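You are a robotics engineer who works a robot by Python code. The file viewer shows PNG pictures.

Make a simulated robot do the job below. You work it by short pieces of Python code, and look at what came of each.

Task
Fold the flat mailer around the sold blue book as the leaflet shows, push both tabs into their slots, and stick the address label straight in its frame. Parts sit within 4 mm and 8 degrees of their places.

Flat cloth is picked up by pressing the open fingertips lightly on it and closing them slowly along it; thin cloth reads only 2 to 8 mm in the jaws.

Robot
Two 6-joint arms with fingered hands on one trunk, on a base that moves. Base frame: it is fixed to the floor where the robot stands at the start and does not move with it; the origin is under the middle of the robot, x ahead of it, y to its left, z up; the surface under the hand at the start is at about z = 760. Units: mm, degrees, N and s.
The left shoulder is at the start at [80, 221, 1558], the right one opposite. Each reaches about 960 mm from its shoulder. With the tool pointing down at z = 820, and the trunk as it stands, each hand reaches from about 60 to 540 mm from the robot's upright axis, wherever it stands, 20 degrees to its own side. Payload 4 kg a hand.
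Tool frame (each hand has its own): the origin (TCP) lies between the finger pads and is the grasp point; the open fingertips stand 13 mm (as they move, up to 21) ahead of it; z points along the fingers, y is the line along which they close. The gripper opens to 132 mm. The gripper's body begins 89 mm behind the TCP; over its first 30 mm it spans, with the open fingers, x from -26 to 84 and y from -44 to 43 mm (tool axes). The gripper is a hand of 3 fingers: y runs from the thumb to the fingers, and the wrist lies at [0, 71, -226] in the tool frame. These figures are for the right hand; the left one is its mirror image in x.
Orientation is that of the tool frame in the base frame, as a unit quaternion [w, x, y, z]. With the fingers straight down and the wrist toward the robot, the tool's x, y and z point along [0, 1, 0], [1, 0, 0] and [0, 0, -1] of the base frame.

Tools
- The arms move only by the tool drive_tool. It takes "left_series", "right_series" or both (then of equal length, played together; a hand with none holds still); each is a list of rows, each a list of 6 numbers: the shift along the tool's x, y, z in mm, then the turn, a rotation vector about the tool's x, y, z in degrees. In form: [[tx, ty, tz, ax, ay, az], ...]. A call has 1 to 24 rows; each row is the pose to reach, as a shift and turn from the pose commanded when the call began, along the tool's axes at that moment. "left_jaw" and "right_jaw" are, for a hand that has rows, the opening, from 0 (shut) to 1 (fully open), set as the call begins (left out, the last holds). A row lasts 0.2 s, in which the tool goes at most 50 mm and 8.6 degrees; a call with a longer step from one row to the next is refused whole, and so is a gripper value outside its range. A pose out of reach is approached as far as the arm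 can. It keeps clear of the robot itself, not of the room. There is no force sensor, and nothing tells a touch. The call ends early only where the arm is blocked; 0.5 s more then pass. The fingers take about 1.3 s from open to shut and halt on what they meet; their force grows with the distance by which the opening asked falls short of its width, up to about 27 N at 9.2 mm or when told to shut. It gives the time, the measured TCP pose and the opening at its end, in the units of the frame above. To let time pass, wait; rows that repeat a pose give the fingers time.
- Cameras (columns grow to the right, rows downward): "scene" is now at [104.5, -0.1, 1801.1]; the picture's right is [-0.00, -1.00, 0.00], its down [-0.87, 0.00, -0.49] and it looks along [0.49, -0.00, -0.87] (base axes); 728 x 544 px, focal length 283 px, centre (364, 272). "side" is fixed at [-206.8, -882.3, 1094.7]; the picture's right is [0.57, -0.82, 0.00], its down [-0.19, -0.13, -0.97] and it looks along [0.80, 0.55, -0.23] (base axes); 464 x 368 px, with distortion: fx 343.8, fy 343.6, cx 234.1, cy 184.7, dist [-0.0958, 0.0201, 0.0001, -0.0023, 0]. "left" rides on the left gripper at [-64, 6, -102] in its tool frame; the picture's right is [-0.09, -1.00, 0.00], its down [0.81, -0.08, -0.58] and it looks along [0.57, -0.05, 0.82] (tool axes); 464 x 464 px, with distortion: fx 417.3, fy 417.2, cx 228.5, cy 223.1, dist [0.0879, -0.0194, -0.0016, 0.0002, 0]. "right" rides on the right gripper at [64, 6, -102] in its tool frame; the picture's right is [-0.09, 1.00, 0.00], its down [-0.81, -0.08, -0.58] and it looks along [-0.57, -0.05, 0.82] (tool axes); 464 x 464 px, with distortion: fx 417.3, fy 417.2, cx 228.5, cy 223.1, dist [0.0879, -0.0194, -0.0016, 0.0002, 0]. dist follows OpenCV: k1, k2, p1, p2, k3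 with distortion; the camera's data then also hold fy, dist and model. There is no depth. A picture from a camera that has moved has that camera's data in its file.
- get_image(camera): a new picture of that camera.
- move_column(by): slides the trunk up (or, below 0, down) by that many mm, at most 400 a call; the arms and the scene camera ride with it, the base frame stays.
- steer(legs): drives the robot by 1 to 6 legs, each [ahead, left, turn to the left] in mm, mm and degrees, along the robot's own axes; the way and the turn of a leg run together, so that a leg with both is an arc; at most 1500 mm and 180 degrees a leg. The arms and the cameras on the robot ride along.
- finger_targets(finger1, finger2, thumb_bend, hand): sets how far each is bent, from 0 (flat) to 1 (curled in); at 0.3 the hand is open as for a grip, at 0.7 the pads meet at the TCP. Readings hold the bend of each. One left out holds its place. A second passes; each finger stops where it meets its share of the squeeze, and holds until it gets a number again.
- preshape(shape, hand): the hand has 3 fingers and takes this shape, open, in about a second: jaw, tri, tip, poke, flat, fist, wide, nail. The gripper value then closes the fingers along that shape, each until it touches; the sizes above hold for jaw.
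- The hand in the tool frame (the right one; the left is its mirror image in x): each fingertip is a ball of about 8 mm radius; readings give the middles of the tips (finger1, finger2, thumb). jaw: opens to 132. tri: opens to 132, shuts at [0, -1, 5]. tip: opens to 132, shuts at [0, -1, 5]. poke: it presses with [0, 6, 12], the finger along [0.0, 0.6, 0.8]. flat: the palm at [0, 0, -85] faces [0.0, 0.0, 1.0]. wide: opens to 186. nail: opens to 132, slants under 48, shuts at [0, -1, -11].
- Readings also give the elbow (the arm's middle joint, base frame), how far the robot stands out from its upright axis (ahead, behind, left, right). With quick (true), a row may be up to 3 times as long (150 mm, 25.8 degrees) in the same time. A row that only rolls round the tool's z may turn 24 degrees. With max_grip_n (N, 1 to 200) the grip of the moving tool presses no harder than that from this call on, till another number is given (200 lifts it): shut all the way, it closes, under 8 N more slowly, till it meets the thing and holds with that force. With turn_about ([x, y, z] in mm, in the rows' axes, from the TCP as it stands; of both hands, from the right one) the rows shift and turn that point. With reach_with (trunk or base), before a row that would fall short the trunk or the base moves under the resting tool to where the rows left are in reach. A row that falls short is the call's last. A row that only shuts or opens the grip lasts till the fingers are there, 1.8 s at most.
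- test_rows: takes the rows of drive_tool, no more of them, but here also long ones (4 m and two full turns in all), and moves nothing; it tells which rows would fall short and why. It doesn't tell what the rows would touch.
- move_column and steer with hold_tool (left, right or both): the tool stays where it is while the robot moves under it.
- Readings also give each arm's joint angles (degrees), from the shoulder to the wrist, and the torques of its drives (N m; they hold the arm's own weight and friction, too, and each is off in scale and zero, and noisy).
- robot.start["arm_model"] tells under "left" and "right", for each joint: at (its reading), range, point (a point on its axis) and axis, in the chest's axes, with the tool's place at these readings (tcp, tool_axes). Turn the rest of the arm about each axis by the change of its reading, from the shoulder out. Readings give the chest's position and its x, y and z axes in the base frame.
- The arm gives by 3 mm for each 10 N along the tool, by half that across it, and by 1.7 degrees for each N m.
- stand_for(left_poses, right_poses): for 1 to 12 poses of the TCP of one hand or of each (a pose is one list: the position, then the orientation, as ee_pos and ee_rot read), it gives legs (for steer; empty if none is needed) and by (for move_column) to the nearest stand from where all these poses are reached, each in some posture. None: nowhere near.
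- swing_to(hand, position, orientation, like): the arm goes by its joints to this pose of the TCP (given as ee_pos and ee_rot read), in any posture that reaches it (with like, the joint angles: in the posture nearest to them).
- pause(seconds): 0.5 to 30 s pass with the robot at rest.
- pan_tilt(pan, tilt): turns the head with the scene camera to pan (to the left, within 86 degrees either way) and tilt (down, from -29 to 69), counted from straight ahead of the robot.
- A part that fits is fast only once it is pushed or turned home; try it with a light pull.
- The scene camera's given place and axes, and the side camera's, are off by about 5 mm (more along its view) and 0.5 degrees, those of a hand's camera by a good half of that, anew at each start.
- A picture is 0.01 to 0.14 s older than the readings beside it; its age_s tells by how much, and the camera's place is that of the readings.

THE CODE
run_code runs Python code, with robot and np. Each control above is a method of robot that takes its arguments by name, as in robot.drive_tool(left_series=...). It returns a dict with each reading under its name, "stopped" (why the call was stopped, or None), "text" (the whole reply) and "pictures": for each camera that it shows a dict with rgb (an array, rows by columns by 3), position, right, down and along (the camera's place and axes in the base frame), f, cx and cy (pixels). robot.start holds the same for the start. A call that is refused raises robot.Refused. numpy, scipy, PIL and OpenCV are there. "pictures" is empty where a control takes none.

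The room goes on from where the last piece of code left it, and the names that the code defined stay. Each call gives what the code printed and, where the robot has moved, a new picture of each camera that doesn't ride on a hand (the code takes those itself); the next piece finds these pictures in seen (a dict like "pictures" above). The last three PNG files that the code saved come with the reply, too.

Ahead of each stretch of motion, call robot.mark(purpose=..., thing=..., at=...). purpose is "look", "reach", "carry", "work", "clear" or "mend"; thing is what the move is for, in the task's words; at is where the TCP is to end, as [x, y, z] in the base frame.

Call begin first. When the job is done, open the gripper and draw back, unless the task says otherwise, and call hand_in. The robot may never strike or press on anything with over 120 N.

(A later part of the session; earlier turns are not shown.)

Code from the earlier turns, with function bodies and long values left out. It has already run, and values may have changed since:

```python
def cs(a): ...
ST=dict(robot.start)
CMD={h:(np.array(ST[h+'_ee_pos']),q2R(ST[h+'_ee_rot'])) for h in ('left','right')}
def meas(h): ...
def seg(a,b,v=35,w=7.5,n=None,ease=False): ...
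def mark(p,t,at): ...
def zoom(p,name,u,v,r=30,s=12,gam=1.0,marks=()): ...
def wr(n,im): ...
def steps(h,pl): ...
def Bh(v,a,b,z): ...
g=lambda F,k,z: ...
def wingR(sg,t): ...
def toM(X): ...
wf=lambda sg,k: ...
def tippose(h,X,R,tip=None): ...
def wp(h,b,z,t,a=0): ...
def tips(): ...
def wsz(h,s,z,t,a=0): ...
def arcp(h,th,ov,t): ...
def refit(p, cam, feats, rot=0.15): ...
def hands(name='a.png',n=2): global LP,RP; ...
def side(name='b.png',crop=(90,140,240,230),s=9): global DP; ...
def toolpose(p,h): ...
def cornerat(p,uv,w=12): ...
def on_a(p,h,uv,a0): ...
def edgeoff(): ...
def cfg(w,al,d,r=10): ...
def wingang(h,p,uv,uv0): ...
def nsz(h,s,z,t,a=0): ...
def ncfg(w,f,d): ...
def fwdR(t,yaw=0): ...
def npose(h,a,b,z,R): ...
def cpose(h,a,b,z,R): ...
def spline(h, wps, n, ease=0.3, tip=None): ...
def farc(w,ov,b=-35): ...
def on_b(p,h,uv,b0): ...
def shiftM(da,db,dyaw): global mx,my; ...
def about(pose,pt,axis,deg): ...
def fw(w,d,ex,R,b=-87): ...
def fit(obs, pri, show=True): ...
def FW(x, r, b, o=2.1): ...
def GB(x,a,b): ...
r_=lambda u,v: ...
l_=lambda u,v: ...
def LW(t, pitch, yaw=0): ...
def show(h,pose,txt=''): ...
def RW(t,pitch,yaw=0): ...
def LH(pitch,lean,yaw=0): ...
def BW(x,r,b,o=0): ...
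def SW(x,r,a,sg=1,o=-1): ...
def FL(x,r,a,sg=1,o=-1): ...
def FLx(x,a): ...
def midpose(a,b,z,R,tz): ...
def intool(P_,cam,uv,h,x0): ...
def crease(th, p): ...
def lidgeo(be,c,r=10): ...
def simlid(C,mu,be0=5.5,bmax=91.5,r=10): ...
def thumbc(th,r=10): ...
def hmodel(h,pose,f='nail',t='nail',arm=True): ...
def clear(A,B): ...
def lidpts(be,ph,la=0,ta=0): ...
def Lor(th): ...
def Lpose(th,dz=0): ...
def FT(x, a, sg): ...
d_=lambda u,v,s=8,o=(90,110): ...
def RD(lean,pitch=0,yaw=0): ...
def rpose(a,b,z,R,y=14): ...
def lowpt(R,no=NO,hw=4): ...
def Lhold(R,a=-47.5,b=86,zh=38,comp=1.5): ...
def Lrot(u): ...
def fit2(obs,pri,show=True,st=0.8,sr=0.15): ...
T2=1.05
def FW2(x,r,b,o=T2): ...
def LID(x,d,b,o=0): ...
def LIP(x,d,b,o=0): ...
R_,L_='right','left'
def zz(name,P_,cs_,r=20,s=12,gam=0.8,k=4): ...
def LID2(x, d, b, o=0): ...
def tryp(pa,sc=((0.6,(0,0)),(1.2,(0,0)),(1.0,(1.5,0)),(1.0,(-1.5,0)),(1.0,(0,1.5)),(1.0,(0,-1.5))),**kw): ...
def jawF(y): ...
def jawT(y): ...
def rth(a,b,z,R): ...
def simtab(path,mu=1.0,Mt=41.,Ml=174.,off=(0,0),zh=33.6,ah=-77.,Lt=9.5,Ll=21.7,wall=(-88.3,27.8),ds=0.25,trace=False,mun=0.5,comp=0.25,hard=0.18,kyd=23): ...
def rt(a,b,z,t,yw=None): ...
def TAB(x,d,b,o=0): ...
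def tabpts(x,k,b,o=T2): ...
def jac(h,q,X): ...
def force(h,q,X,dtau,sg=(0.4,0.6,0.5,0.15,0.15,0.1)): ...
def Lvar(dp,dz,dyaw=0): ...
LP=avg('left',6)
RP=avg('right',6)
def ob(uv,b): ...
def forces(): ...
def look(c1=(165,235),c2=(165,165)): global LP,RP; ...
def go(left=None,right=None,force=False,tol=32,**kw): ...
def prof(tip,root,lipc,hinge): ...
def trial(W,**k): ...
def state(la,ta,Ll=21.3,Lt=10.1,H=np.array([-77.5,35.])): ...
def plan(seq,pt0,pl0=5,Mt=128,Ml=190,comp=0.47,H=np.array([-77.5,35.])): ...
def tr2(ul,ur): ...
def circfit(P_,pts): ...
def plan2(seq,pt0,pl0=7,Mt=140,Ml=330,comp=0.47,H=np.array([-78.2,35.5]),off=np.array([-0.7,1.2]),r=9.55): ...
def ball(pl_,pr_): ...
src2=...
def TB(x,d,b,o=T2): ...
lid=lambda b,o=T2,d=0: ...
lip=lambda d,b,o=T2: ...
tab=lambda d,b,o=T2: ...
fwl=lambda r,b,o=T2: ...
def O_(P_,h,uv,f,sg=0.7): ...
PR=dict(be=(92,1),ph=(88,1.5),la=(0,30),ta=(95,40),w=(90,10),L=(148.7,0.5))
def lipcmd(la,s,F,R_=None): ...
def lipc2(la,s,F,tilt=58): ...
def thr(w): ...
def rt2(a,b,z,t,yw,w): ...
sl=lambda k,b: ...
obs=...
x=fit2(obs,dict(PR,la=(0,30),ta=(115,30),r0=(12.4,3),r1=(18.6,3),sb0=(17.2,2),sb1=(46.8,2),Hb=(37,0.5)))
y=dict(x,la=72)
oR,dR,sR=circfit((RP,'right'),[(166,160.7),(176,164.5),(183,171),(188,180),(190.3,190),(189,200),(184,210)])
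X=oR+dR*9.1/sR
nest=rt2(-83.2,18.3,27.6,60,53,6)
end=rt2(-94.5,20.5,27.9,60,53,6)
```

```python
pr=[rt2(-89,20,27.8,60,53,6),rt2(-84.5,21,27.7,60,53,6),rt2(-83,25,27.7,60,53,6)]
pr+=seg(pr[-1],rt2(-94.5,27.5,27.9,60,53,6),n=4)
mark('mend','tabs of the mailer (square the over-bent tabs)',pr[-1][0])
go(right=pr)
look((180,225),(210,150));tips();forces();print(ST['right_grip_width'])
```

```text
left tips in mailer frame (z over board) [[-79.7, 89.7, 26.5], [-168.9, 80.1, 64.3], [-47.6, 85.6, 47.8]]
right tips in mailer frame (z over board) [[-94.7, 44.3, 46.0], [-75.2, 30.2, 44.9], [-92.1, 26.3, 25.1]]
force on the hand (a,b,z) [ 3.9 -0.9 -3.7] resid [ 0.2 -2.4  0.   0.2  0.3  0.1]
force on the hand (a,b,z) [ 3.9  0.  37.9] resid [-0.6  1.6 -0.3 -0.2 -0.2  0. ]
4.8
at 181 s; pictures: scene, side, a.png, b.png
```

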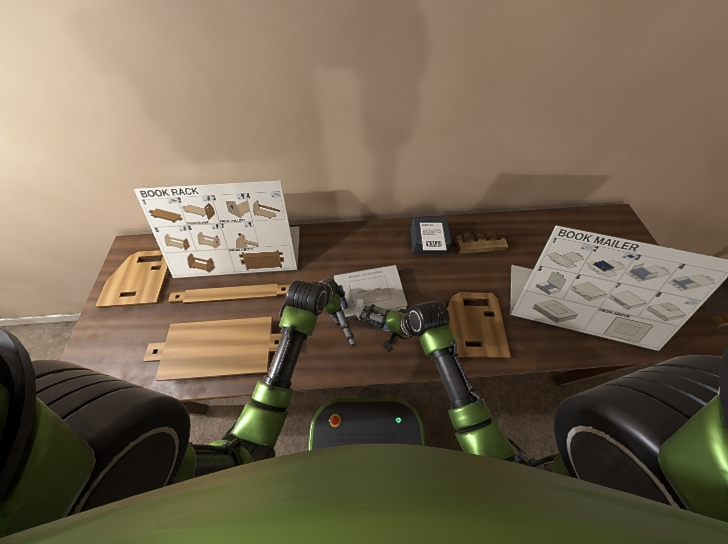

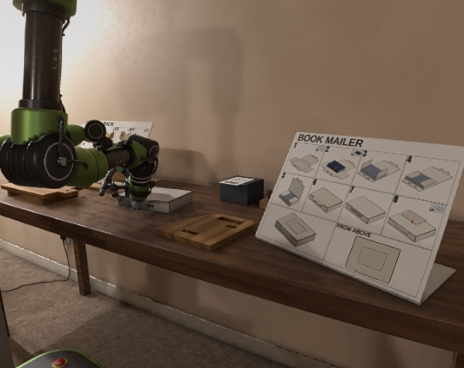

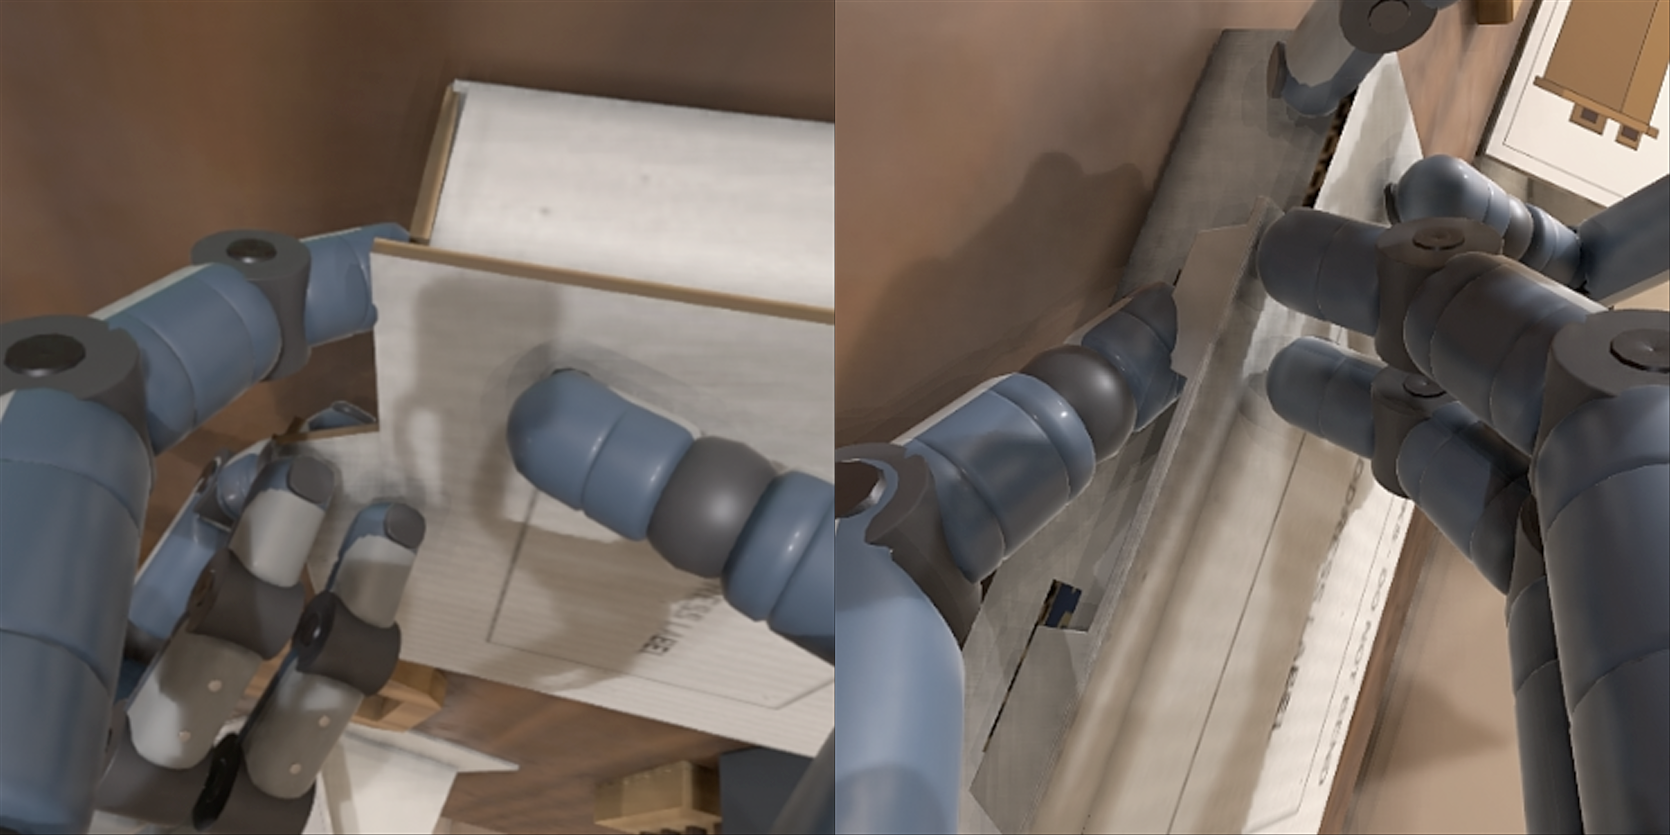

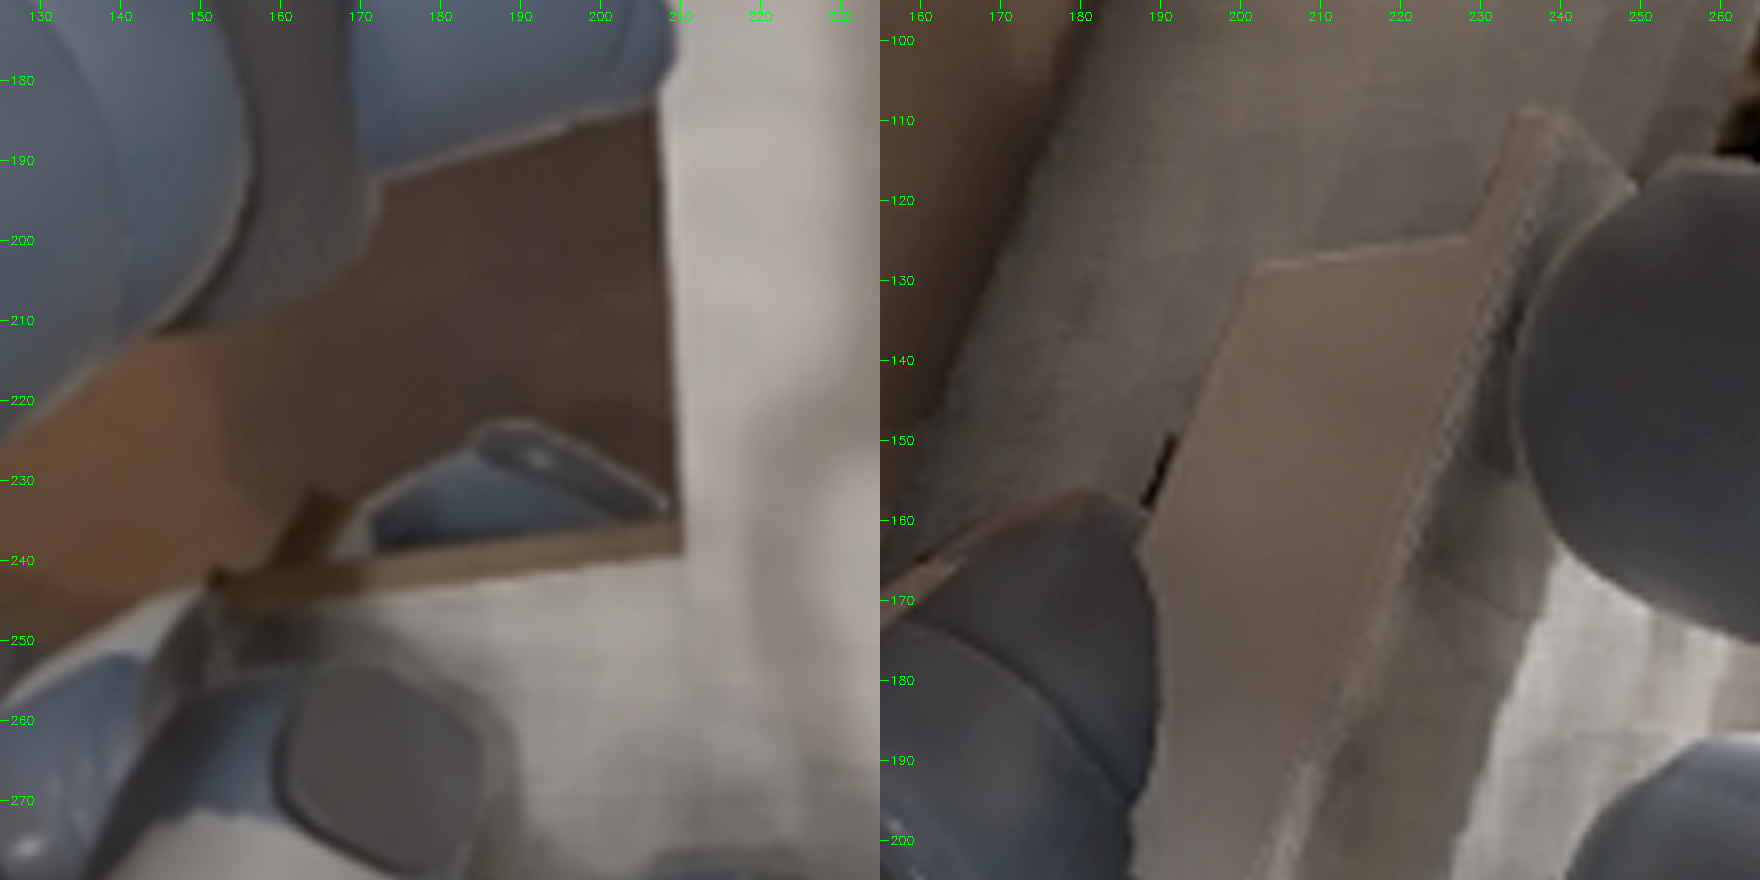

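```python
obs=[O_(LP,L_,(205.7,139.8),lid(105.5),1.2),O_(LP,L_,(248.5,47),fwl(1.5,104.4),1.5),
O_(LP,L_,(210.5,239.2),lip(0,56.2)),O_(LP,L_,(153.5,247),lip(20.8,50.5),1.0),O_(LP,L_,(163.5,231),tab(10.1,43.1),0.7),O_(LP,L_,(216.3,364.3),lid(-105.5)),
O_(RP,R_,(202,128.7),tab(10.1,43.1)),O_(RP,R_,(228.7,124.5),tab(1.3,45.4)),O_(RP,R_,(239.5,109.5),lip(20.8,50.5),1.2),O_(RP,R_,((1040-835)/1.8,626/1.8),tab(10.1,-20.7),1),O_(RP,R_,((1088-835)/1.8,632/1.8),tab(1.3,-18.7),1),O_(RP,R_,((972-835)/1.8,789/1.8),tab(10.1,-43.1),1),
O_(RP,R_,((1055-835)/1.8,579/1.8),fwl(12.5,-17.1),1),O_(RP,R_,((1082-835)/1.8,590/1.8),fwl(19.2,-17.1),1),O_(RP,R_,((985-835)/1.8,750/1.8),fwl(12.5,-47),1)]
x=fit2(obs,dict(PR,la=(0,30),ta=(105,30),w=(91,1)))
print('K',np.round(LIP(x,20.8,0),1),'tip',np.round(TB(x,10.1,0,0),1))
p,R=meas('right');print('thumb',toM(p+R@thr(5)),'link dir',toM(p+R@np.array([0,*jawT(11)[1]])))
print(ob((186,246),26))
wr('b.png',np.hstack([zoom(RP,None,180,190,45,10,0.5),zoom(LP,None,175,245,45,10,0.5)]))
```

```text
da=-0.7(0.8) db=-0.3(0.7) dy=-0.4(0.2) dz=-0.1(0.3) be=92.0(0.6) ph=87.9(0.7) la=-10.0(1.2) ta=107.3(1.7) w=90.9(1.0) L=148.7(0.4) 
 res [3.2, 1.4, 1.0, 1.1, 0.9, 0.5, 0.9, 1.0, 3.9, 1.1, 0.5, 1.0, 0.3, 0.7, 0.7] 
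 cam [0.7, 0.4, 0.1, 0.2, -0.2, 0.0, -0.6, -0.4, 0.5, 0.1, 0.0, -0.2]
K [-98.    0.   39.8] tip [-96.8   0.   29.8]
thumb [-92.5  27.5  27. ] link dir [-126.3  -17.5   20.6]
[-93.8  24.4]
at 181 s; pictures: b.png
```

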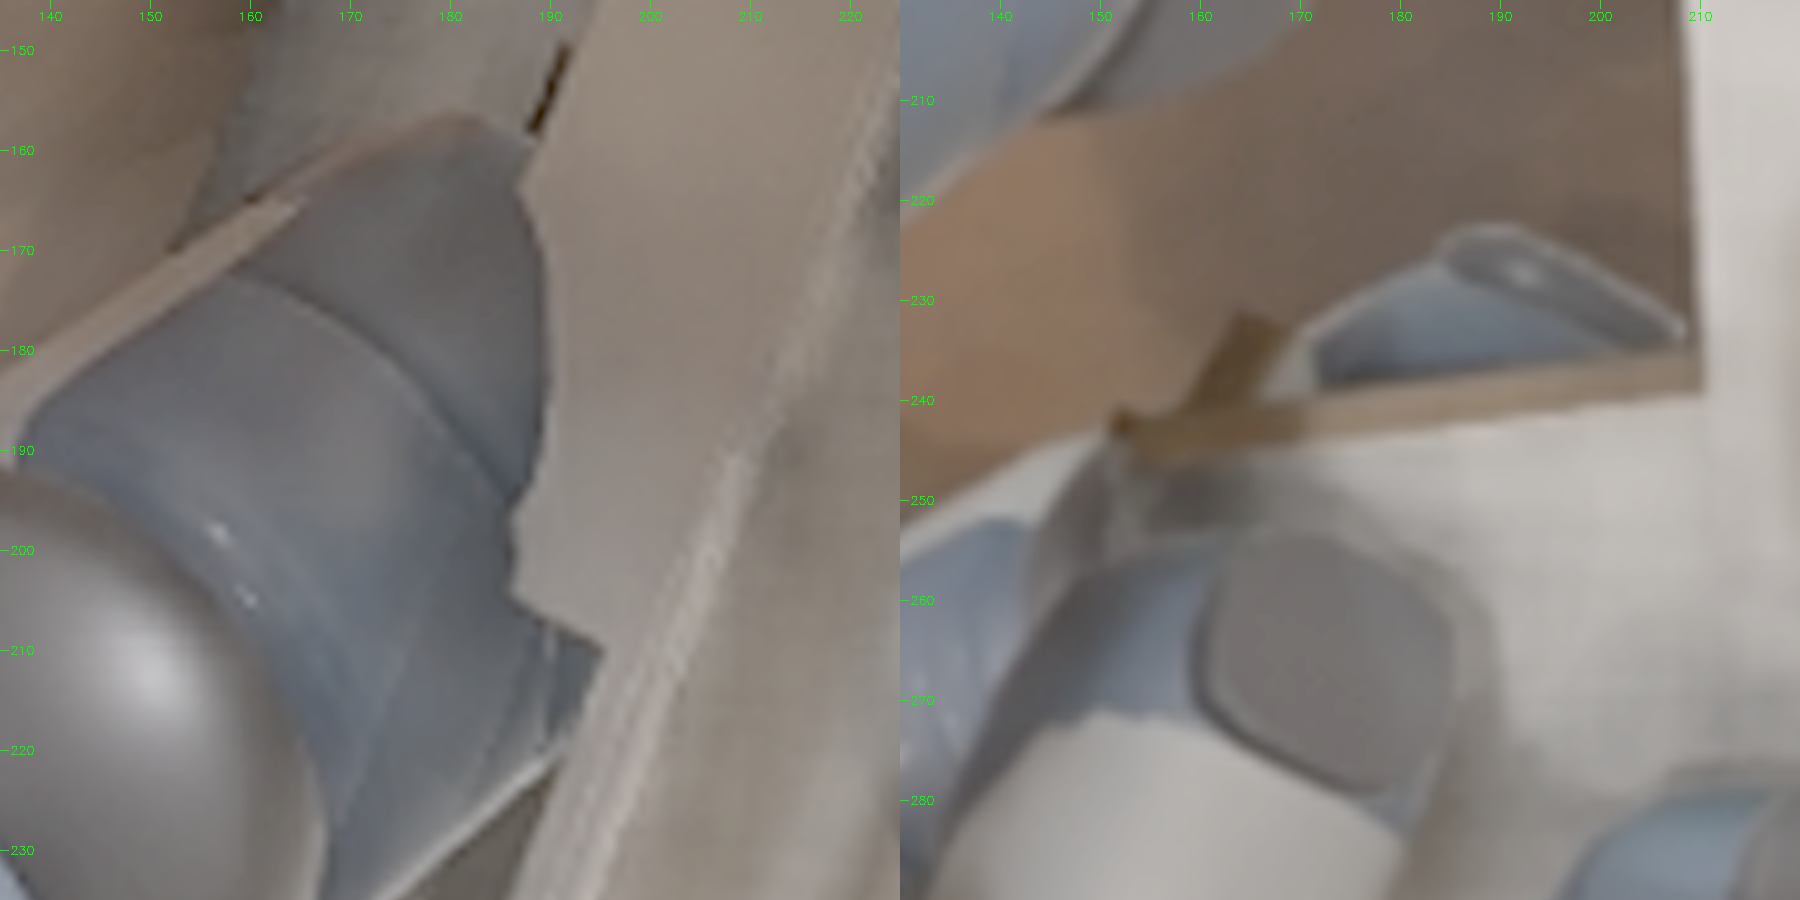

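```python
p0_=CMD['right']
wps=[rt2(-104,8,15,60,53,40),rt2(-114,4,22,60,52,40),rt2(-116,14,38,60,50,40),rt2(-107,26,52,60,47,40),rt2(-91,35,49.5,60,45,40)]
print(toM(p0_[0]+p0_[1]@thr(40)))
pr=[p0_]+spline('right',wps,10,tip=thr(40));print(steps('right',pr))
mark('reach','lip of the mailer',pr[-1][0])
go(right=pr,right_jaw=40/186)
look((180,235),(170,170));tips();forces();print(ST['right_grip_width'])
```

```text
[-99.3  20.7  13. ]
(np.float64(10.585744605434531), np.float64(1.3678408633941344))
left tips in mailer frame (z over board) [[-78.9, 89.8, 25.8], [-169.1, 80.4, 64.4], [-47.7, 85.6, 47.8]]
right tips in mailer frame (z over board) [[-77.2, 64.3, 95.9], [-60.3, 47.7, 96.1], [-89.2, 35.0, 47.6]]
force on the hand (a,b,z) [-1.  -1.9  1.2] resid [-0.1 -1.8  0.2  0.1  0.2  0.1]
force on the hand (a,b,z) [ 4.7 -1.8 35. ] resid [-0.3  1.3 -0.3 -0.1 -0.2  0.1]
41.1
at 184 s; pictures: scene, side, a.png, b.png
```

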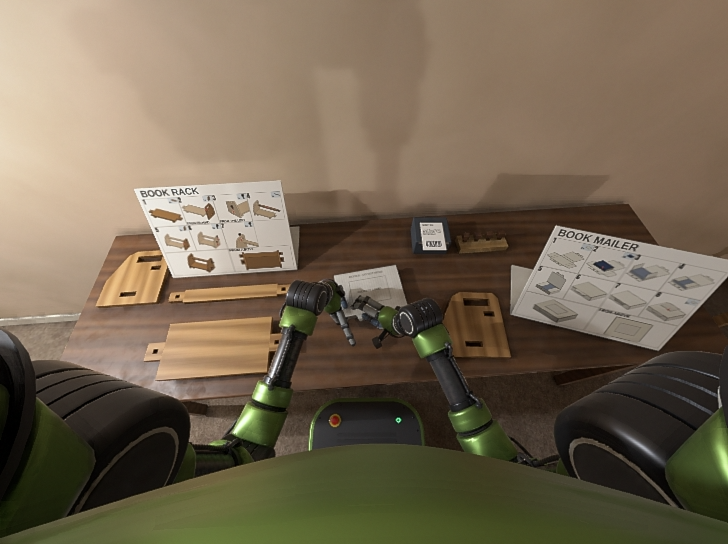

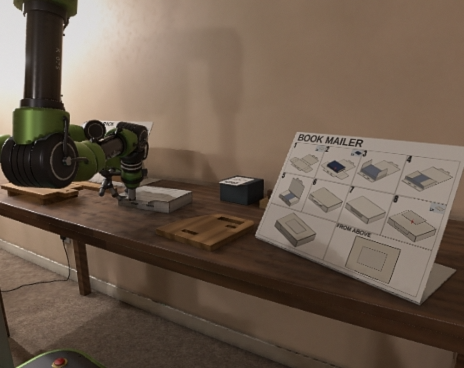

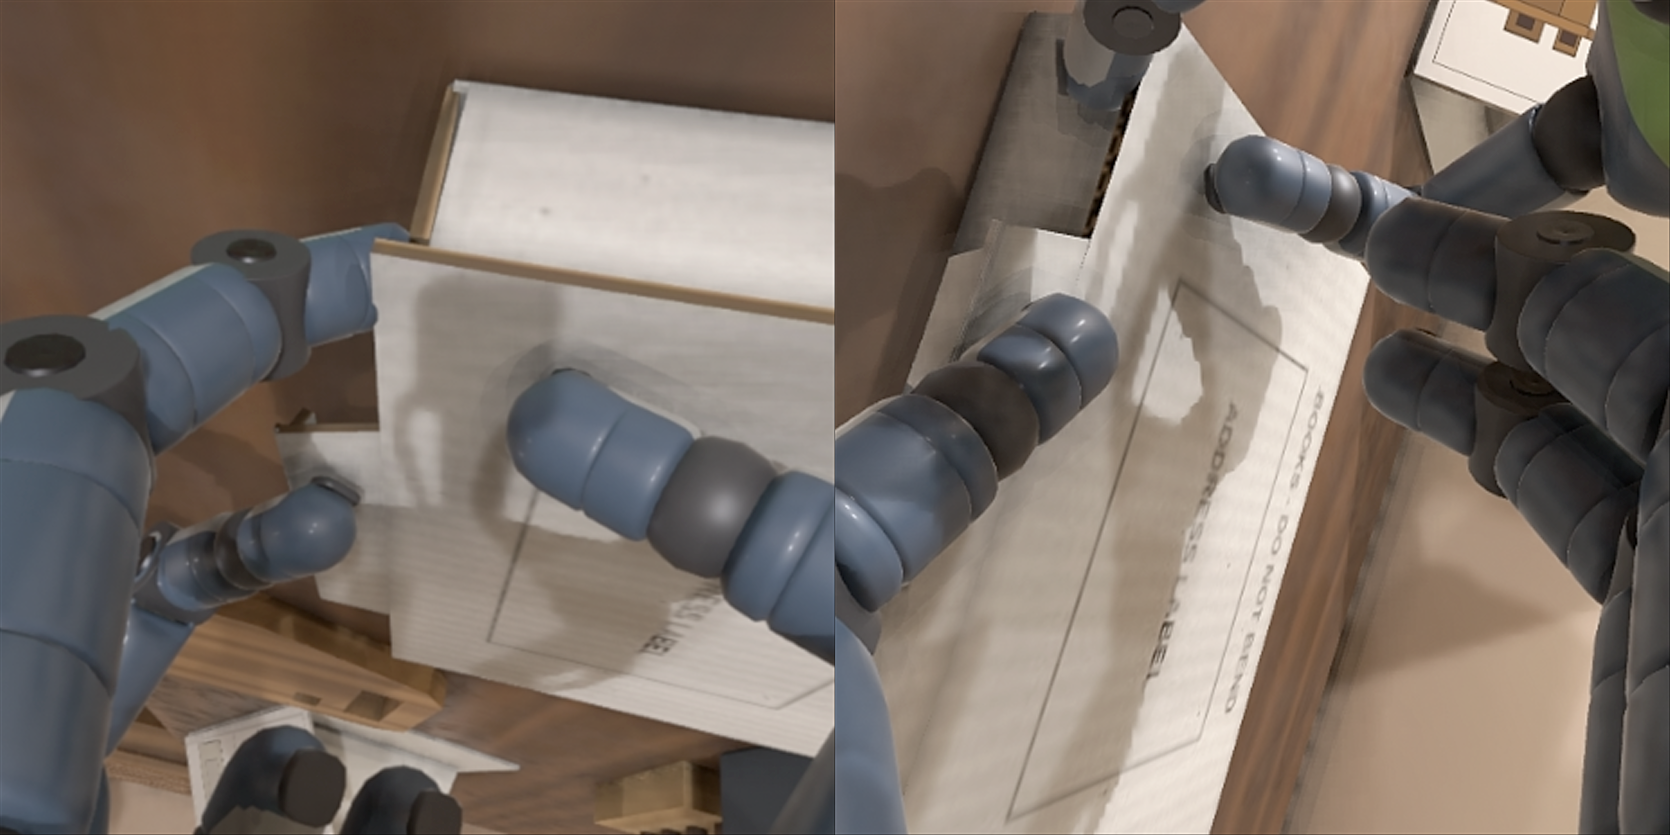

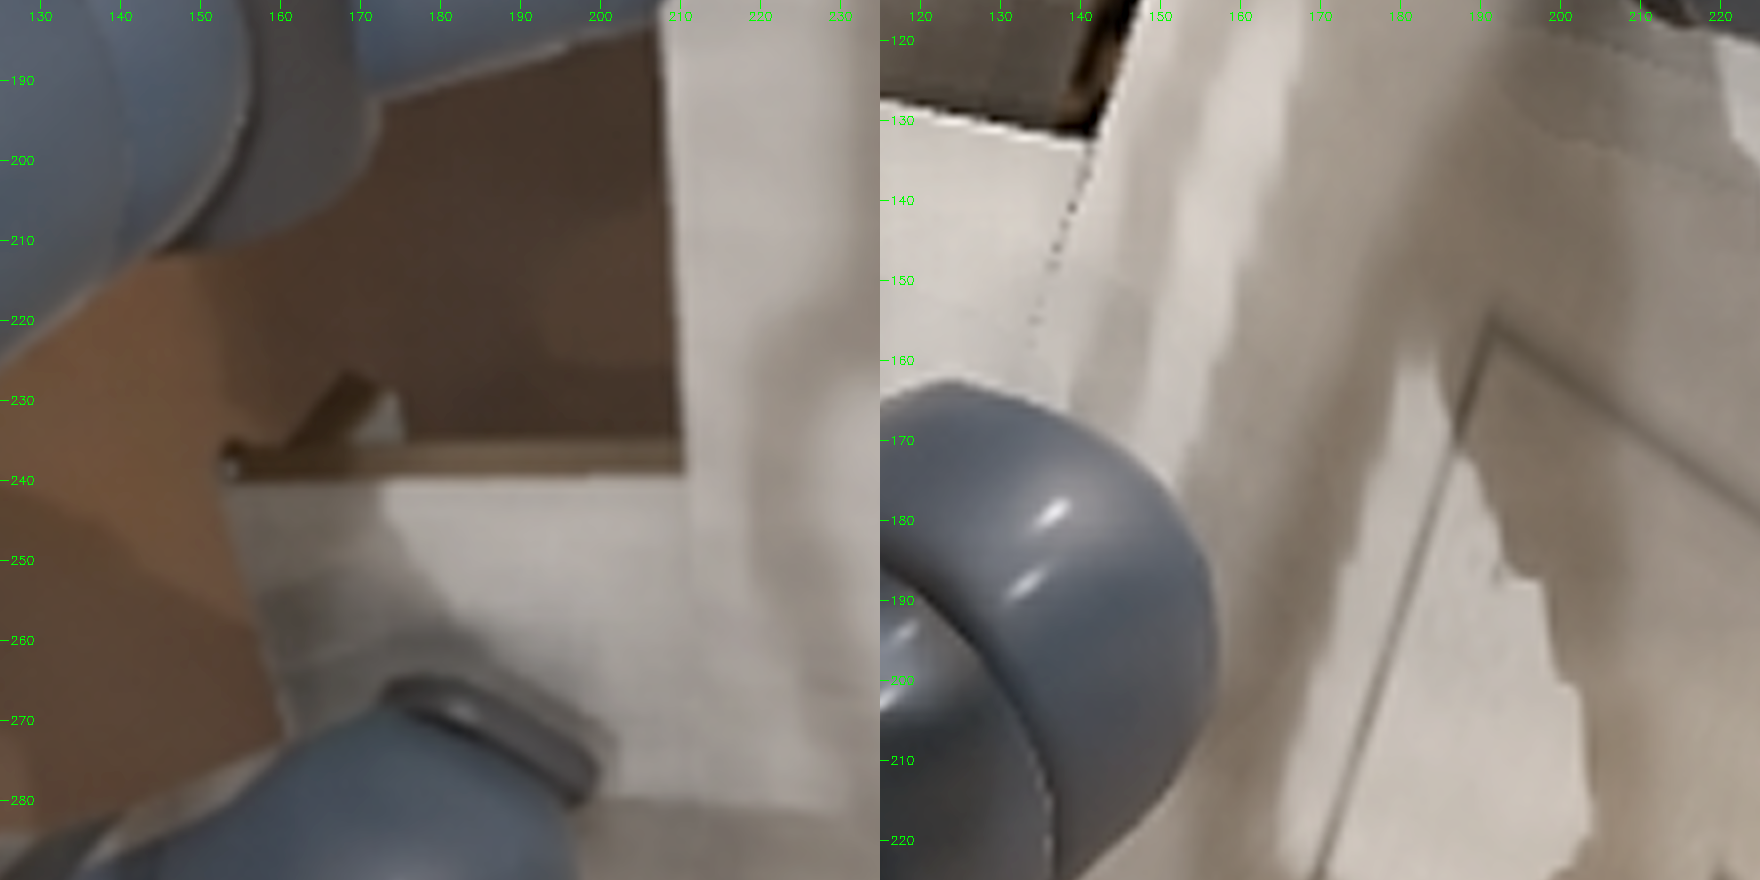

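```python
obs=[O_(LP,L_,(205.8,139.8),lid(105.5),1.2),O_(LP,L_,(248.7,47),fwl(1.5,104.4),1.5),
O_(LP,L_,(210.6,239.2),lip(0,56.2)),O_(LP,L_,(154.3,240.2),lip(20.8,50.5),0.7),O_(LP,L_,(168.7,226.3),tab(10.1,43.1),0.5),O_(LP,L_,(216.3,364.3),lid(-105.5)),O_(RP,R_,(141.7,132.7),lip(0,56.2)),O_(RP,R_,((951-835)/1.8,257/1.8),tab(10.1,43.1),1)]
x=fit2(obs,dict(PR,la=(0,30),ta=(105,30),w=(91,1)))
HH=np.array([-77.3,36.0])
def lipc3(la,s,F,tilt=60,yw=45):
    R_=np.interp(la,[0,20,50,70,90],[9.3,10.3,10.3,8.5,7.5]);c,s_=cs(la);n=np.array([s_,-c]);y=np.array([cs(tilt)[0]*cs(yw)[0],cs(tilt)[1]])
    return HH+s*np.array([-c,-s_])-(1.05+R_)*n+0.47*F*n+0.35*F*max(0,n@y)*y+np.array([0,0.8])
P3=[lipc3(la,s,F) for la,s,F in ((0,13,2),(12,13,6),(24,13,9),(37,13,10),(50,13,10),(62,13,10))];print(np.array(P3))
pr=[rt2(a_,35,z_,60,45,40) for a_,z_ in P3];print(steps('right',pr))
mark('work','lip of the mailer (tabs into their slots)',pr[-1][0])
go(right=pr)
look((190,225),(170,170));tips();forces()
```

```text
da=-2.5(0.9) db=-0.6(0.8) dy=-0.7(0.2) dz=-0.1(0.3) be=91.8(0.7) ph=88.0(0.7) la=-3.1(0.9) ta=108.0(1.4) w=91.0(1.0) L=148.6(0.4) 
 res [3.1, 0.7, 0.9, 0.9, 0.2, 0.1, 0.3, 0.6] 
 cam [0.1, 0.5, 0.6, 0.2, 0.0, -0.0, -0.1, -0.5, -0.0, 0.0, 0.0, 0.0]
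[[-90.3  46.2]
 [-91.7  42. ]
 [-92.1  38. ]
 [-91.7  34.3]
 [-90.8  31.1]
 [-88.3  27.9]]
(np.float64(4.391739215385234), np.float64(1.2313711821471973e-14))
left tips in mailer frame (z over board) [[-80.6, 91.1, 27.8], [-170.9, 80.9, 64.6], [-47.0, 86.4, 48.4]]
right tips in mailer frame (z over board) [[-80.6, 62.5, 81.1], [-63.8, 45.9, 81.3], [-90.7, 33.9, 41.1]]
force on the hand (a,b,z) [-8.4 -3.5 17. ] resid [-0.  -1.4  0.1  0.1  0.1  0.2]
force on the hand (a,b,z) [ 7.1 -0.7 34.1] resid [-0.6  0.9 -0.1 -0.2 -0.1  0. ]
at 186 s; pictures: scene, side, a.png, b.png
```

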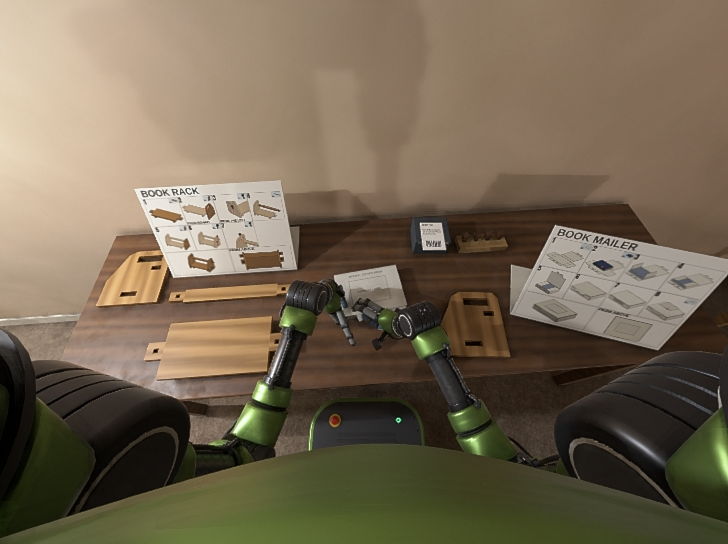

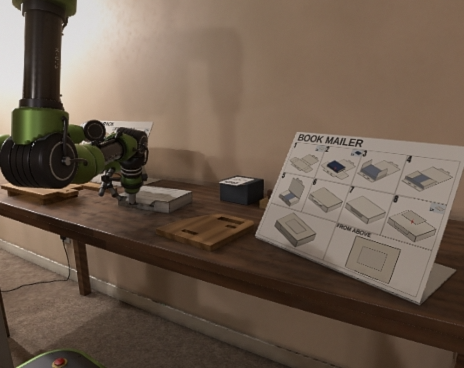

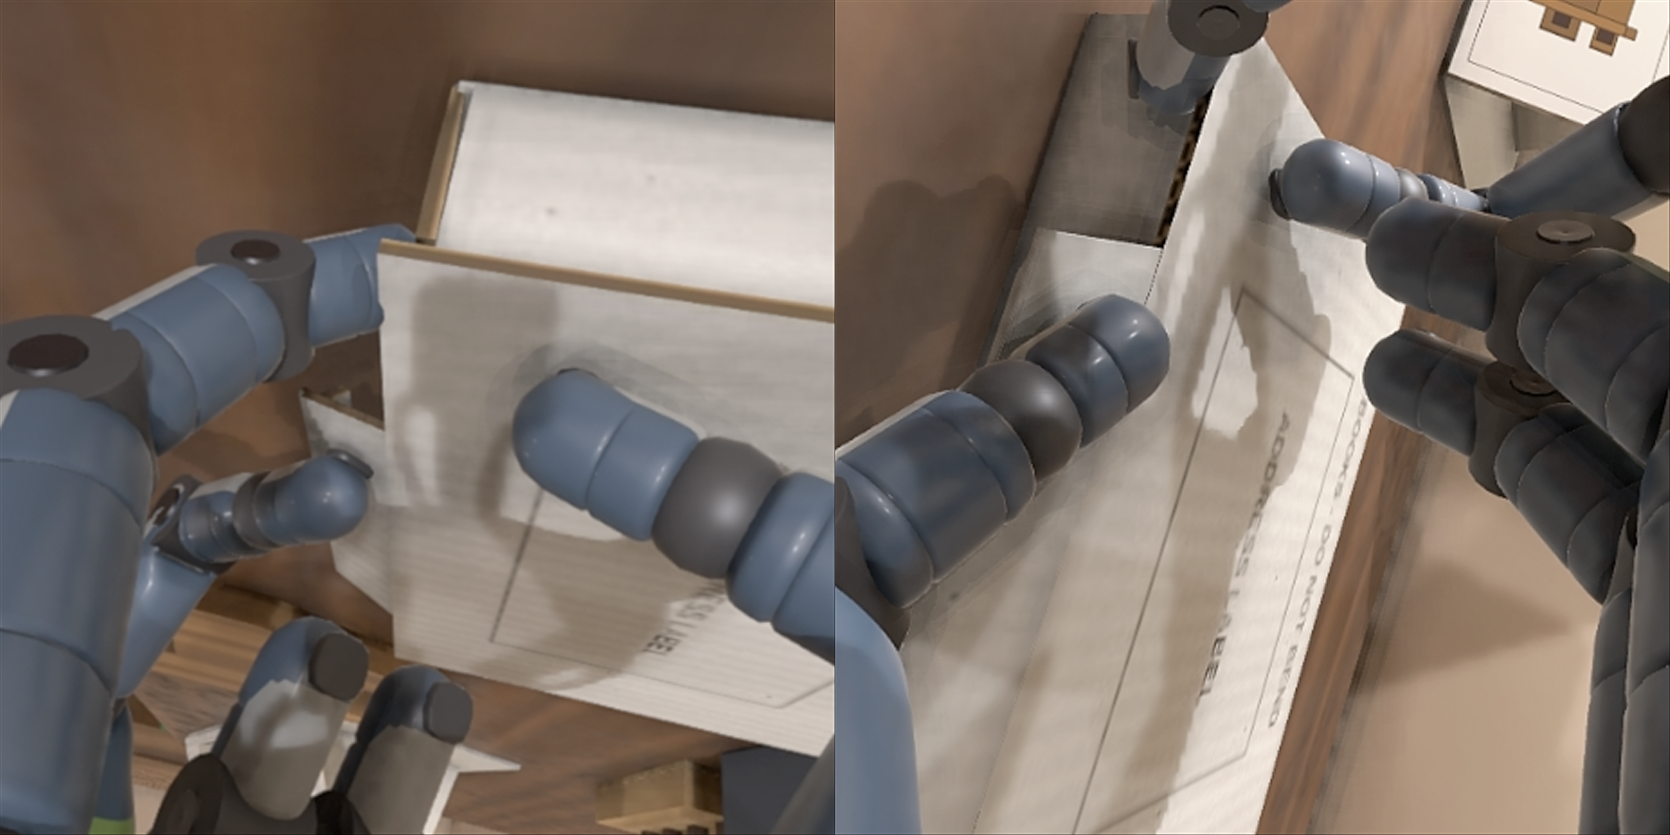

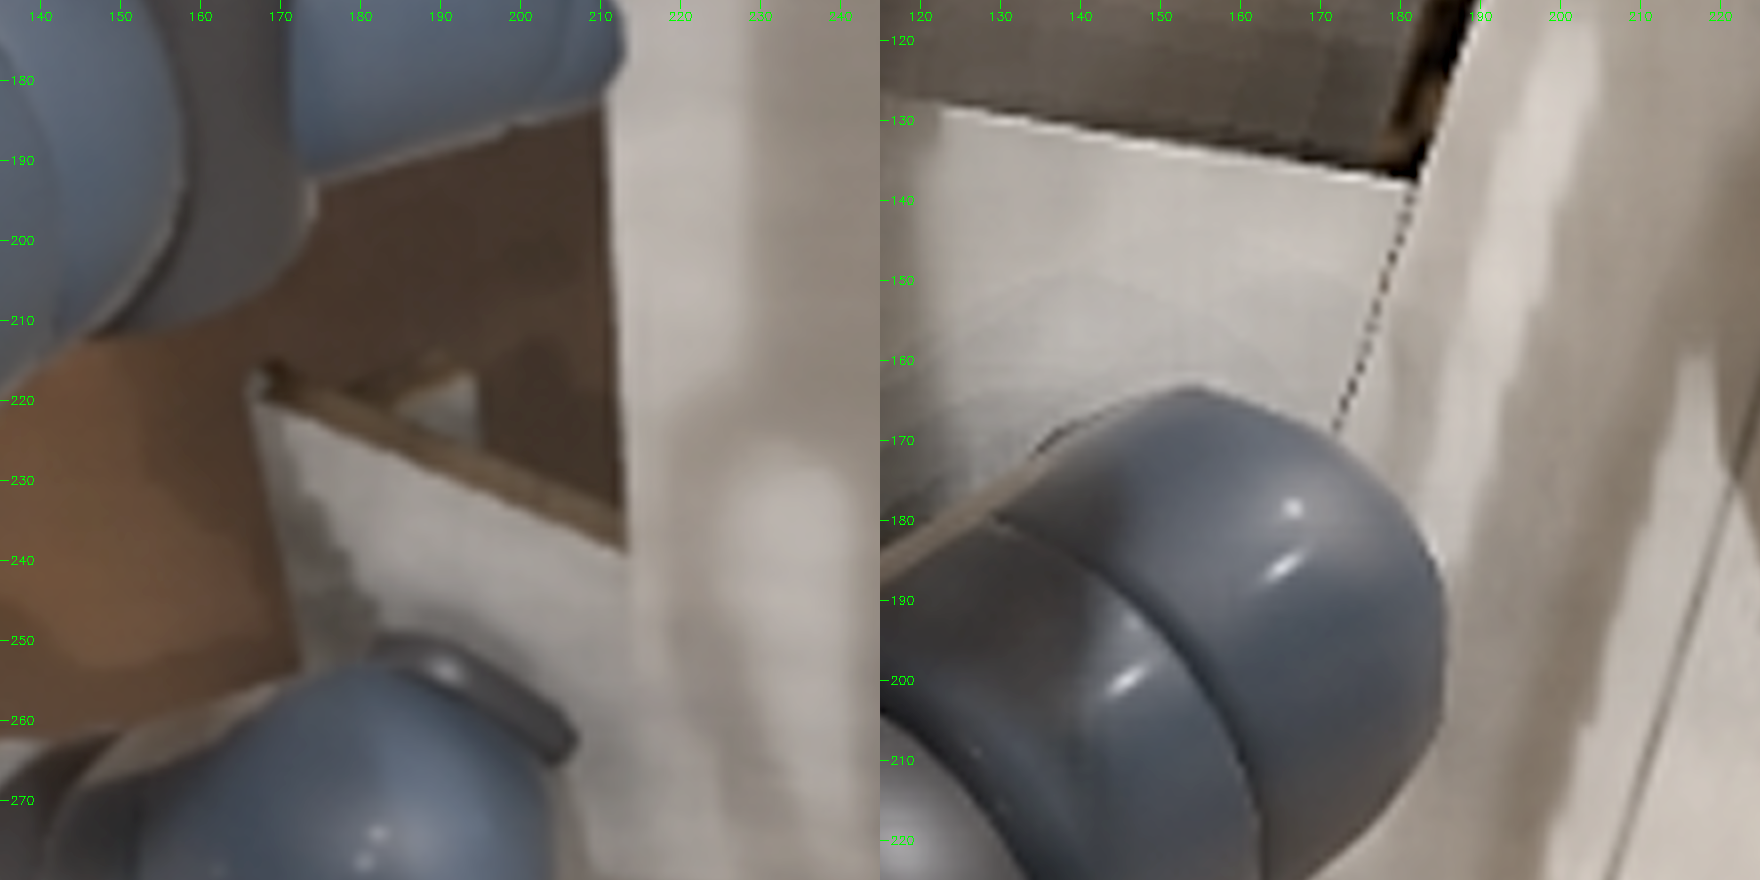

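```python
src3=src2.replace('def simtab3(','def simtab4(').replace('rd(c[2]+6)','rd(c[2]+14)')
exec(src3)
K7=dict(mu=0.8,Mt=95,Ml=190,zh=36,ah=-78.6,Lt=6.6,Ll=20.8,wall=(0,-50),comp=0.47,mun=0.6,off=(0.3,-0.8),kyd=25,p0=(-3,108),r0=8.0,kc=12.,cy=0.42,hard=0.02)
H7=[(-91,49.5,54)]+[(a_,z_,54) for a_,z_ in P3]
def rs(o,H=np.array([-78.6,36])): return np.c_[o[:,[0,1,2,4,5,8,9]],[(H-r[8:10])@np.array(cs(r[2])) for r in o]]
for Ml in (170,220,280): print(Ml,rs(simtab4(H7,**dict(K7,Ml=Ml)))[-1])
W7=[(-95,28,54),(-99,26.5,54),(-97.5,23,54),(-93,20.5,54),(-87,19,54),(-81,19,54),(-76,20,54)]
for k in (dict(Ml=220),dict(Ml=220,mu=1.1,mun=1.1),dict(Ml=170,mu=0.5,mun=0.4),dict(Ml=220,Ll=18)):
    print(k);print(rs(simtab4(H7+W7,**dict(K7,**k)))[len(H7):])
```

```text
170 [-88.   27.1  20.7  10.  -21.5 -90.2  43.5   8.2]
220 [-88.   27.1  17.3  10.4 -22.1 -90.3  44.    8.8]
280 [-88.   27.1  14.3  10.7 -22.7 -90.4  44.4   9.3]
{'Ml': 220}
[[-94.7  27.2  15.2  -2.2 -20.3 -90.6  44.4   9.4]
 [-98.7  25.7  18.6  -4.4 -20.  -93.5  42.9  11.9]
 [-97.2  22.2  22.6  -1.  -23.7 -93.2  42.1  11.2]
 [-92.7  19.7  37.9   5.8 -24.8 -92.2  39.5   8.6]
 [-86.7  18.2  57.   10.4 -22.6 -88.9  35.5   6. ]
 [-80.7  18.2  65.9  19.5 -23.1 -87.6  34.6   5. ]
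 [-75.7  19.2  71.7  27.  -22.6 -86.7  34.1   4.4]]
{'Ml': 220, 'mu': 1.1, 'mun': 1.1}
[[-94.7  27.2  15.4  -2.  -20.3 -90.7  44.3   9.4]
 [-98.7  25.7  15.2  -9.1 -20.9 -90.8  44.4   9.6]
 [-97.2  22.2  18.   -5.4 -25.1 -90.7  43.8   9.1]
 [-92.7  19.7  21.4   3.7 -28.9 -90.4  43.2   8.4]
 [-86.7  18.2  32.5  14.3 -30.7 -89.8  41.6   6.4]
 [-80.7  18.2  48.   19.  -26.9 -86.8  37.7   4.2]
 [-75.7  19.2  52.4  27.2 -26.5 -86.2  37.3   3.7]]
{'Ml': 170, 'mu': 0.5, 'mun': 0.4}
[[-94.7  27.2  19.2  -0.9 -19.5 -91.4  43.5   9.6]
 [-98.7  25.7  42.9   3.6  -9.4 -99.2  33.   17.2]
 [-97.2  22.2  53.8   3.9  -9.3 -97.9  29.4  16.7]
 [-92.7  19.7  60.1   6.5  -6.6 -95.1  24.2  18.4]
 [-86.7  18.2  75.4   9.2  -6.2 -90.7  22.   16.6]
 [-80.7  18.2  91.6  12.   -5.6 -86.2  21.1  14.7]
 [-75.7  19.2 106.2  12.8  -2.4 -82.1  19.3  15.1]]
{'Ml': 220, 'Ll': 18}
[[-94.7  27.2  15.2  -2.2 -20.3 -90.6  44.4   9.4]
 [-98.7  25.7  18.6  -4.4 -20.  -93.5  42.9  11.9]
 [-97.2  22.2  22.6  -1.  -23.7 -93.2  42.1  11.2]
 [-92.7  19.7  37.9   5.8 -24.8 -92.2  39.5   8.6]
 [-86.7  18.2  57.   10.4 -22.6 -88.9  35.5   6. ]
 [-80.7  18.2  65.9  19.5 -23.1 -87.6  34.6   5. ]
 [-75.7  19.2  71.7  27.  -22.6 -86.7  34.1   4.4]]
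at 186 s; pictures: none, as the robot has not moved
```

```python
A1=[(-96,47,52),(-95.4,44.4,52),(-96.4,39.4,52),(-96.5,34.1,52),(-95.9,30.5,52),(-94.9,26.7,52),(-92.4,23.2,52),(-88.7,20.3,52),(-85.8,18.7,52)]
for Ml in (140,190):
  for Ll in (17,20.8):
    for mu_,mn in ((0.3,0.3),(0.5,0.5),(1,0.3),(1,1)):
        o=simtab3(A1,**dict(K7,ah=-77.4,Ml=Ml,Ll=Ll,mu=mu_,mun=mn,p0=(-2,114),off=(0,-0.8)))
        print(Ml,Ll,mu_,mn,'lam',o[3:,2],'end ball',o[-1,8:10],'F',o[-1,4:6],'rest',o[-1,6].round())
obs=[O_(LP,L_,(208.7,140.3),lid(105.5),1.2),O_(LP,L_,(251,47.5),fwl(1.5,104.4),1.5),
O_(LP,L_,(213.5,239.2),lip(0,56.2)),O_(LP,L_,(167.7,220),lip(20.8,50.5),0.7),O_(LP,L_,(189.7,213.5),tab(10.1,43.1),0.8),O_(LP,L_,(218.5,364.7),lid(-105.5),1),O_(RP,R_,(182.3,138),lip(0,56.2))]
x=fit2(obs,dict(PR,la=(20,30),ta=(105,30),w=(91,1)))
oR,dR,sR=circfit((RP,'right'),[(162,164.5),(172,169.5),(180,177),(184.5,186),(185.7,196),(184.5,206),(179,215)]);X=oR+dR*9.1/sR;print('ball',toM(X),tr2((181.5,277),(156.5,194)))
```

```text
140 17 0.3 0.3 lam [21.9 38.9 44.4 55.3 34.3 30.8] end ball [-86.9  15.5] F [0.9 2.9] rest 33.0
140 17 0.5 0.5 lam [22.3 32.7 50.7 54.9 69.4 79.3] end ball [-89.1  20.9] F [ 7.5 -5.8] rest 53.0
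140 17 1 0.3 lam [21.9 38.9 44.7 54.2 67.1 76.2] end ball [-88.3  25.6] F [  8.2 -12. ] rest 50.0
140 17 1 1 lam [22.3 32.8 45.8 62.3 75.4 76.2] end ball [-88.3  25.8] F [  8.1 -12.3] rest 50.0
140 20.8 0.3 0.3 lam [22.4 38.9 53.4 57.8 69.4 79. ] end ball [-89.2  19.9] F [ 7.1 -4.3] rest 53.0
140 20.8 0.5 0.5 lam [22.4 32.9 52.3 64.6 68.8 78.3] end ball [-89.  21.] F [ 7.4 -5.8] rest 52.0
140 20.8 1 0.3 lam [22.4 38.9 53.4 57.6 67.  78. ] end ball [-88.8  22.5] F [ 7.5 -7.8] rest 52.0
140 20.8 1 1 lam [22.4 32.9 45.9 63.1 76.  81.2] end ball [-88.1  22.6] F [ 6.4 -7.6] rest 57.0
190 17 0.3 0.3 lam [18.6 24.7 44.4 51.8 50.9 38.2] end ball [-87.7  14.9] F [2.2 3.3] rest 38.0
190 17 0.5 0.5 lam [19.  25.5 37.4 57.1 62.9 72.5] end ball [-89.4  25.1] F [ 10.  -11.8] rest 47.0
190 17 1 0.3 lam [18.6 24.7 44.4 51.5 60.8 68.9] end ball [-89.3  26.8] F [ 10.4 -14.1] rest 43.0
190 17 1 1 lam [19.  25.5 37.3 52.5 69.9 78. ] end ball [-87.9  29.7] F [  9.1 -17.6] rest 52.0
190 20.8 0.3 0.3 lam [19.  25.8 47.2 60.8 65.  74.4] end ball [-90.1  21.4] F [ 9.4 -6.8] rest 48.0
190 20.8 0.5 0.5 lam [19.  25.7 37.6 60.2 71.3 73.2] end ball [-89.9  22.5] F [ 9.7 -8.3] rest 47.0
190 20.8 1 0.3 lam [19.  25.8 47.2 60.8 64.6 72.2] end ball [-89.9  22.9] F [ 9.9 -8.8] rest 46.0
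190 20.8 1 1 lam [19.  25.7 37.6 52.7 70.5 79.8] end ball [-88.3  25.9] F [  8.2 -12.4] rest 54.0
da=-2.2(1.0) db=-0.6(0.8) dy=-0.4(0.2) dz=-0.1(0.3) be=91.7(0.7) ph=88.0(0.7) la=23.1(1.0) ta=103.8(2.6) w=91.0(1.0) L=148.6(0.4) 
 res [2.5, 0.8, 1.1, 0.4, 0.6, 0.4, 0.1] 
 cam [-0.1, 0.2, 0.6, 0.1, 0.0, -0.0, 0.1, -0.2, 0.1, 0.0, -0.0, 0.0]
ball [-90.4  35.1  42.4] (array([-90.6,  35.6,  43.3]), [0.1, 0.1])
at 186 s; pictures: none, as the robot has not moved
```

```python
K7.update(ah=-79.3,Ml=150,off=(0.3,-0.6))
W7=[(-93,28.5,54),(-96,27.5,54),(-94.5,25.5,54),(-90.5,23.5,54),(-86,22.5,54),(-81,22.5,54),(-77,23,54)]
for k in (dict(Ll=17,mu=0.3,mun=0.3),dict(Ll=17,mu=0.15,mun=0.15),dict(mu=0.6,mun=0.5)):
    print(k);print(rs(simtab4(H7+W7,**dict(K7,**k)),np.array([-79.3,36]))[len(H7)-1:])
pr=[rt2(a_,35,z_,60,45,40) for a_,z_,_ in W7[:3]]
mark('work','lip of the mailer (tabs into their slots)',pr[-1][0])
go(right=pr)
look((190,225),(170,170));tips();forces()
```

```text
{'Ll': 17, 'mu': 0.3, 'mun': 0.3}
[[-88.   27.3  20.    9.4 -21.8 -89.8  44.    7.2]
 [-92.7  27.9  17.9   0.6 -19.9 -90.1  44.4   7.7]
 [-95.7  26.9  47.4   5.2  -9.3 -97.1  33.9  13.6]
 [-94.2  24.9  57.    5.3  -9.3 -95.6  31.8  12.4]
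 [-90.2  22.9  62.    8.1  -6.6 -93.5  27.2  14.4]
 [-85.7  21.9  75.2  10.6  -6.3 -90.4  25.6  12.9]
 [-80.7  21.9  92.9  12.2  -3.1 -86.7  22.7  12.9]
 [-76.7  22.4 107.3  12.3  -0.4 -83.1  20.9  13.3]]
{'Ll': 17, 'mu': 0.15, 'mun': 0.15}
[[-88.   27.3  21.   10.1 -21.5 -90.2  43.8   7.4]
 [-92.7  27.9  26.9   5.6 -17.7 -93.1  41.8   9.7]
 [-95.7  26.9  51.1   5.   -7.9 -97.2  32.7  13.8]
 [-94.2  24.9  50.    6.   -6.  -96.5  29.   16.4]
 [-90.2  22.9  62.6   8.1  -6.2 -93.6  26.8  14.7]
 [-85.7  21.9  77.6  10.1  -4.7 -90.4  24.3  13.8]
 [-80.7  21.9  94.9  11.1  -1.5 -86.4  21.5  13.8]
 [-76.7  22.4 108.7  11.    1.1 -82.7  19.9  14.2]]
{'mu': 0.6, 'mun': 0.5}
[[-88.   27.3  20.6   9.8 -21.6 -90.1  43.9   7.3]
 [-92.7  27.9  18.2   0.9 -19.8 -90.3  44.2   7.9]
 [-95.7  26.9  19.8  -2.4 -19.7 -91.6  43.6   9. ]
 [-94.2  24.9  23.3   0.9 -22.  -91.4  43.    8.4]
 [-90.2  22.9  38.9   7.3 -23.1 -90.7  41.    5.7]
 [-85.7  21.9  57.8  10.2 -20.9 -88.1  37.8   3.1]
 [-80.7  21.9  64.3  18.5 -21.7 -87.3  37.3   2.3]
 [-76.7  22.4  68.6  25.2 -21.9 -86.8  36.9   1.9]]
left tips in mailer frame (z over board) [[-80.5, 91.1, 27.8], [-170.7, 80.8, 64.8], [-46.8, 86.4, 48.3]]
right tips in mailer frame (z over board) [[-81.6, 63.9, 85.0], [-64.8, 47.4, 85.5], [-92.2, 35.8, 41.7]]
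force on the hand (a,b,z) [ 1.4 -2.5 25.8] resid [ 0.  -2.4  0.   0.2  0.3  0.2]
force on the hand (a,b,z) [ 5.9 -0.5 35.1] resid [-0.7  1.9 -0.3 -0.1 -0.3 -0.1]
at 188 s; pictures: scene, side, a.png, b.png
```

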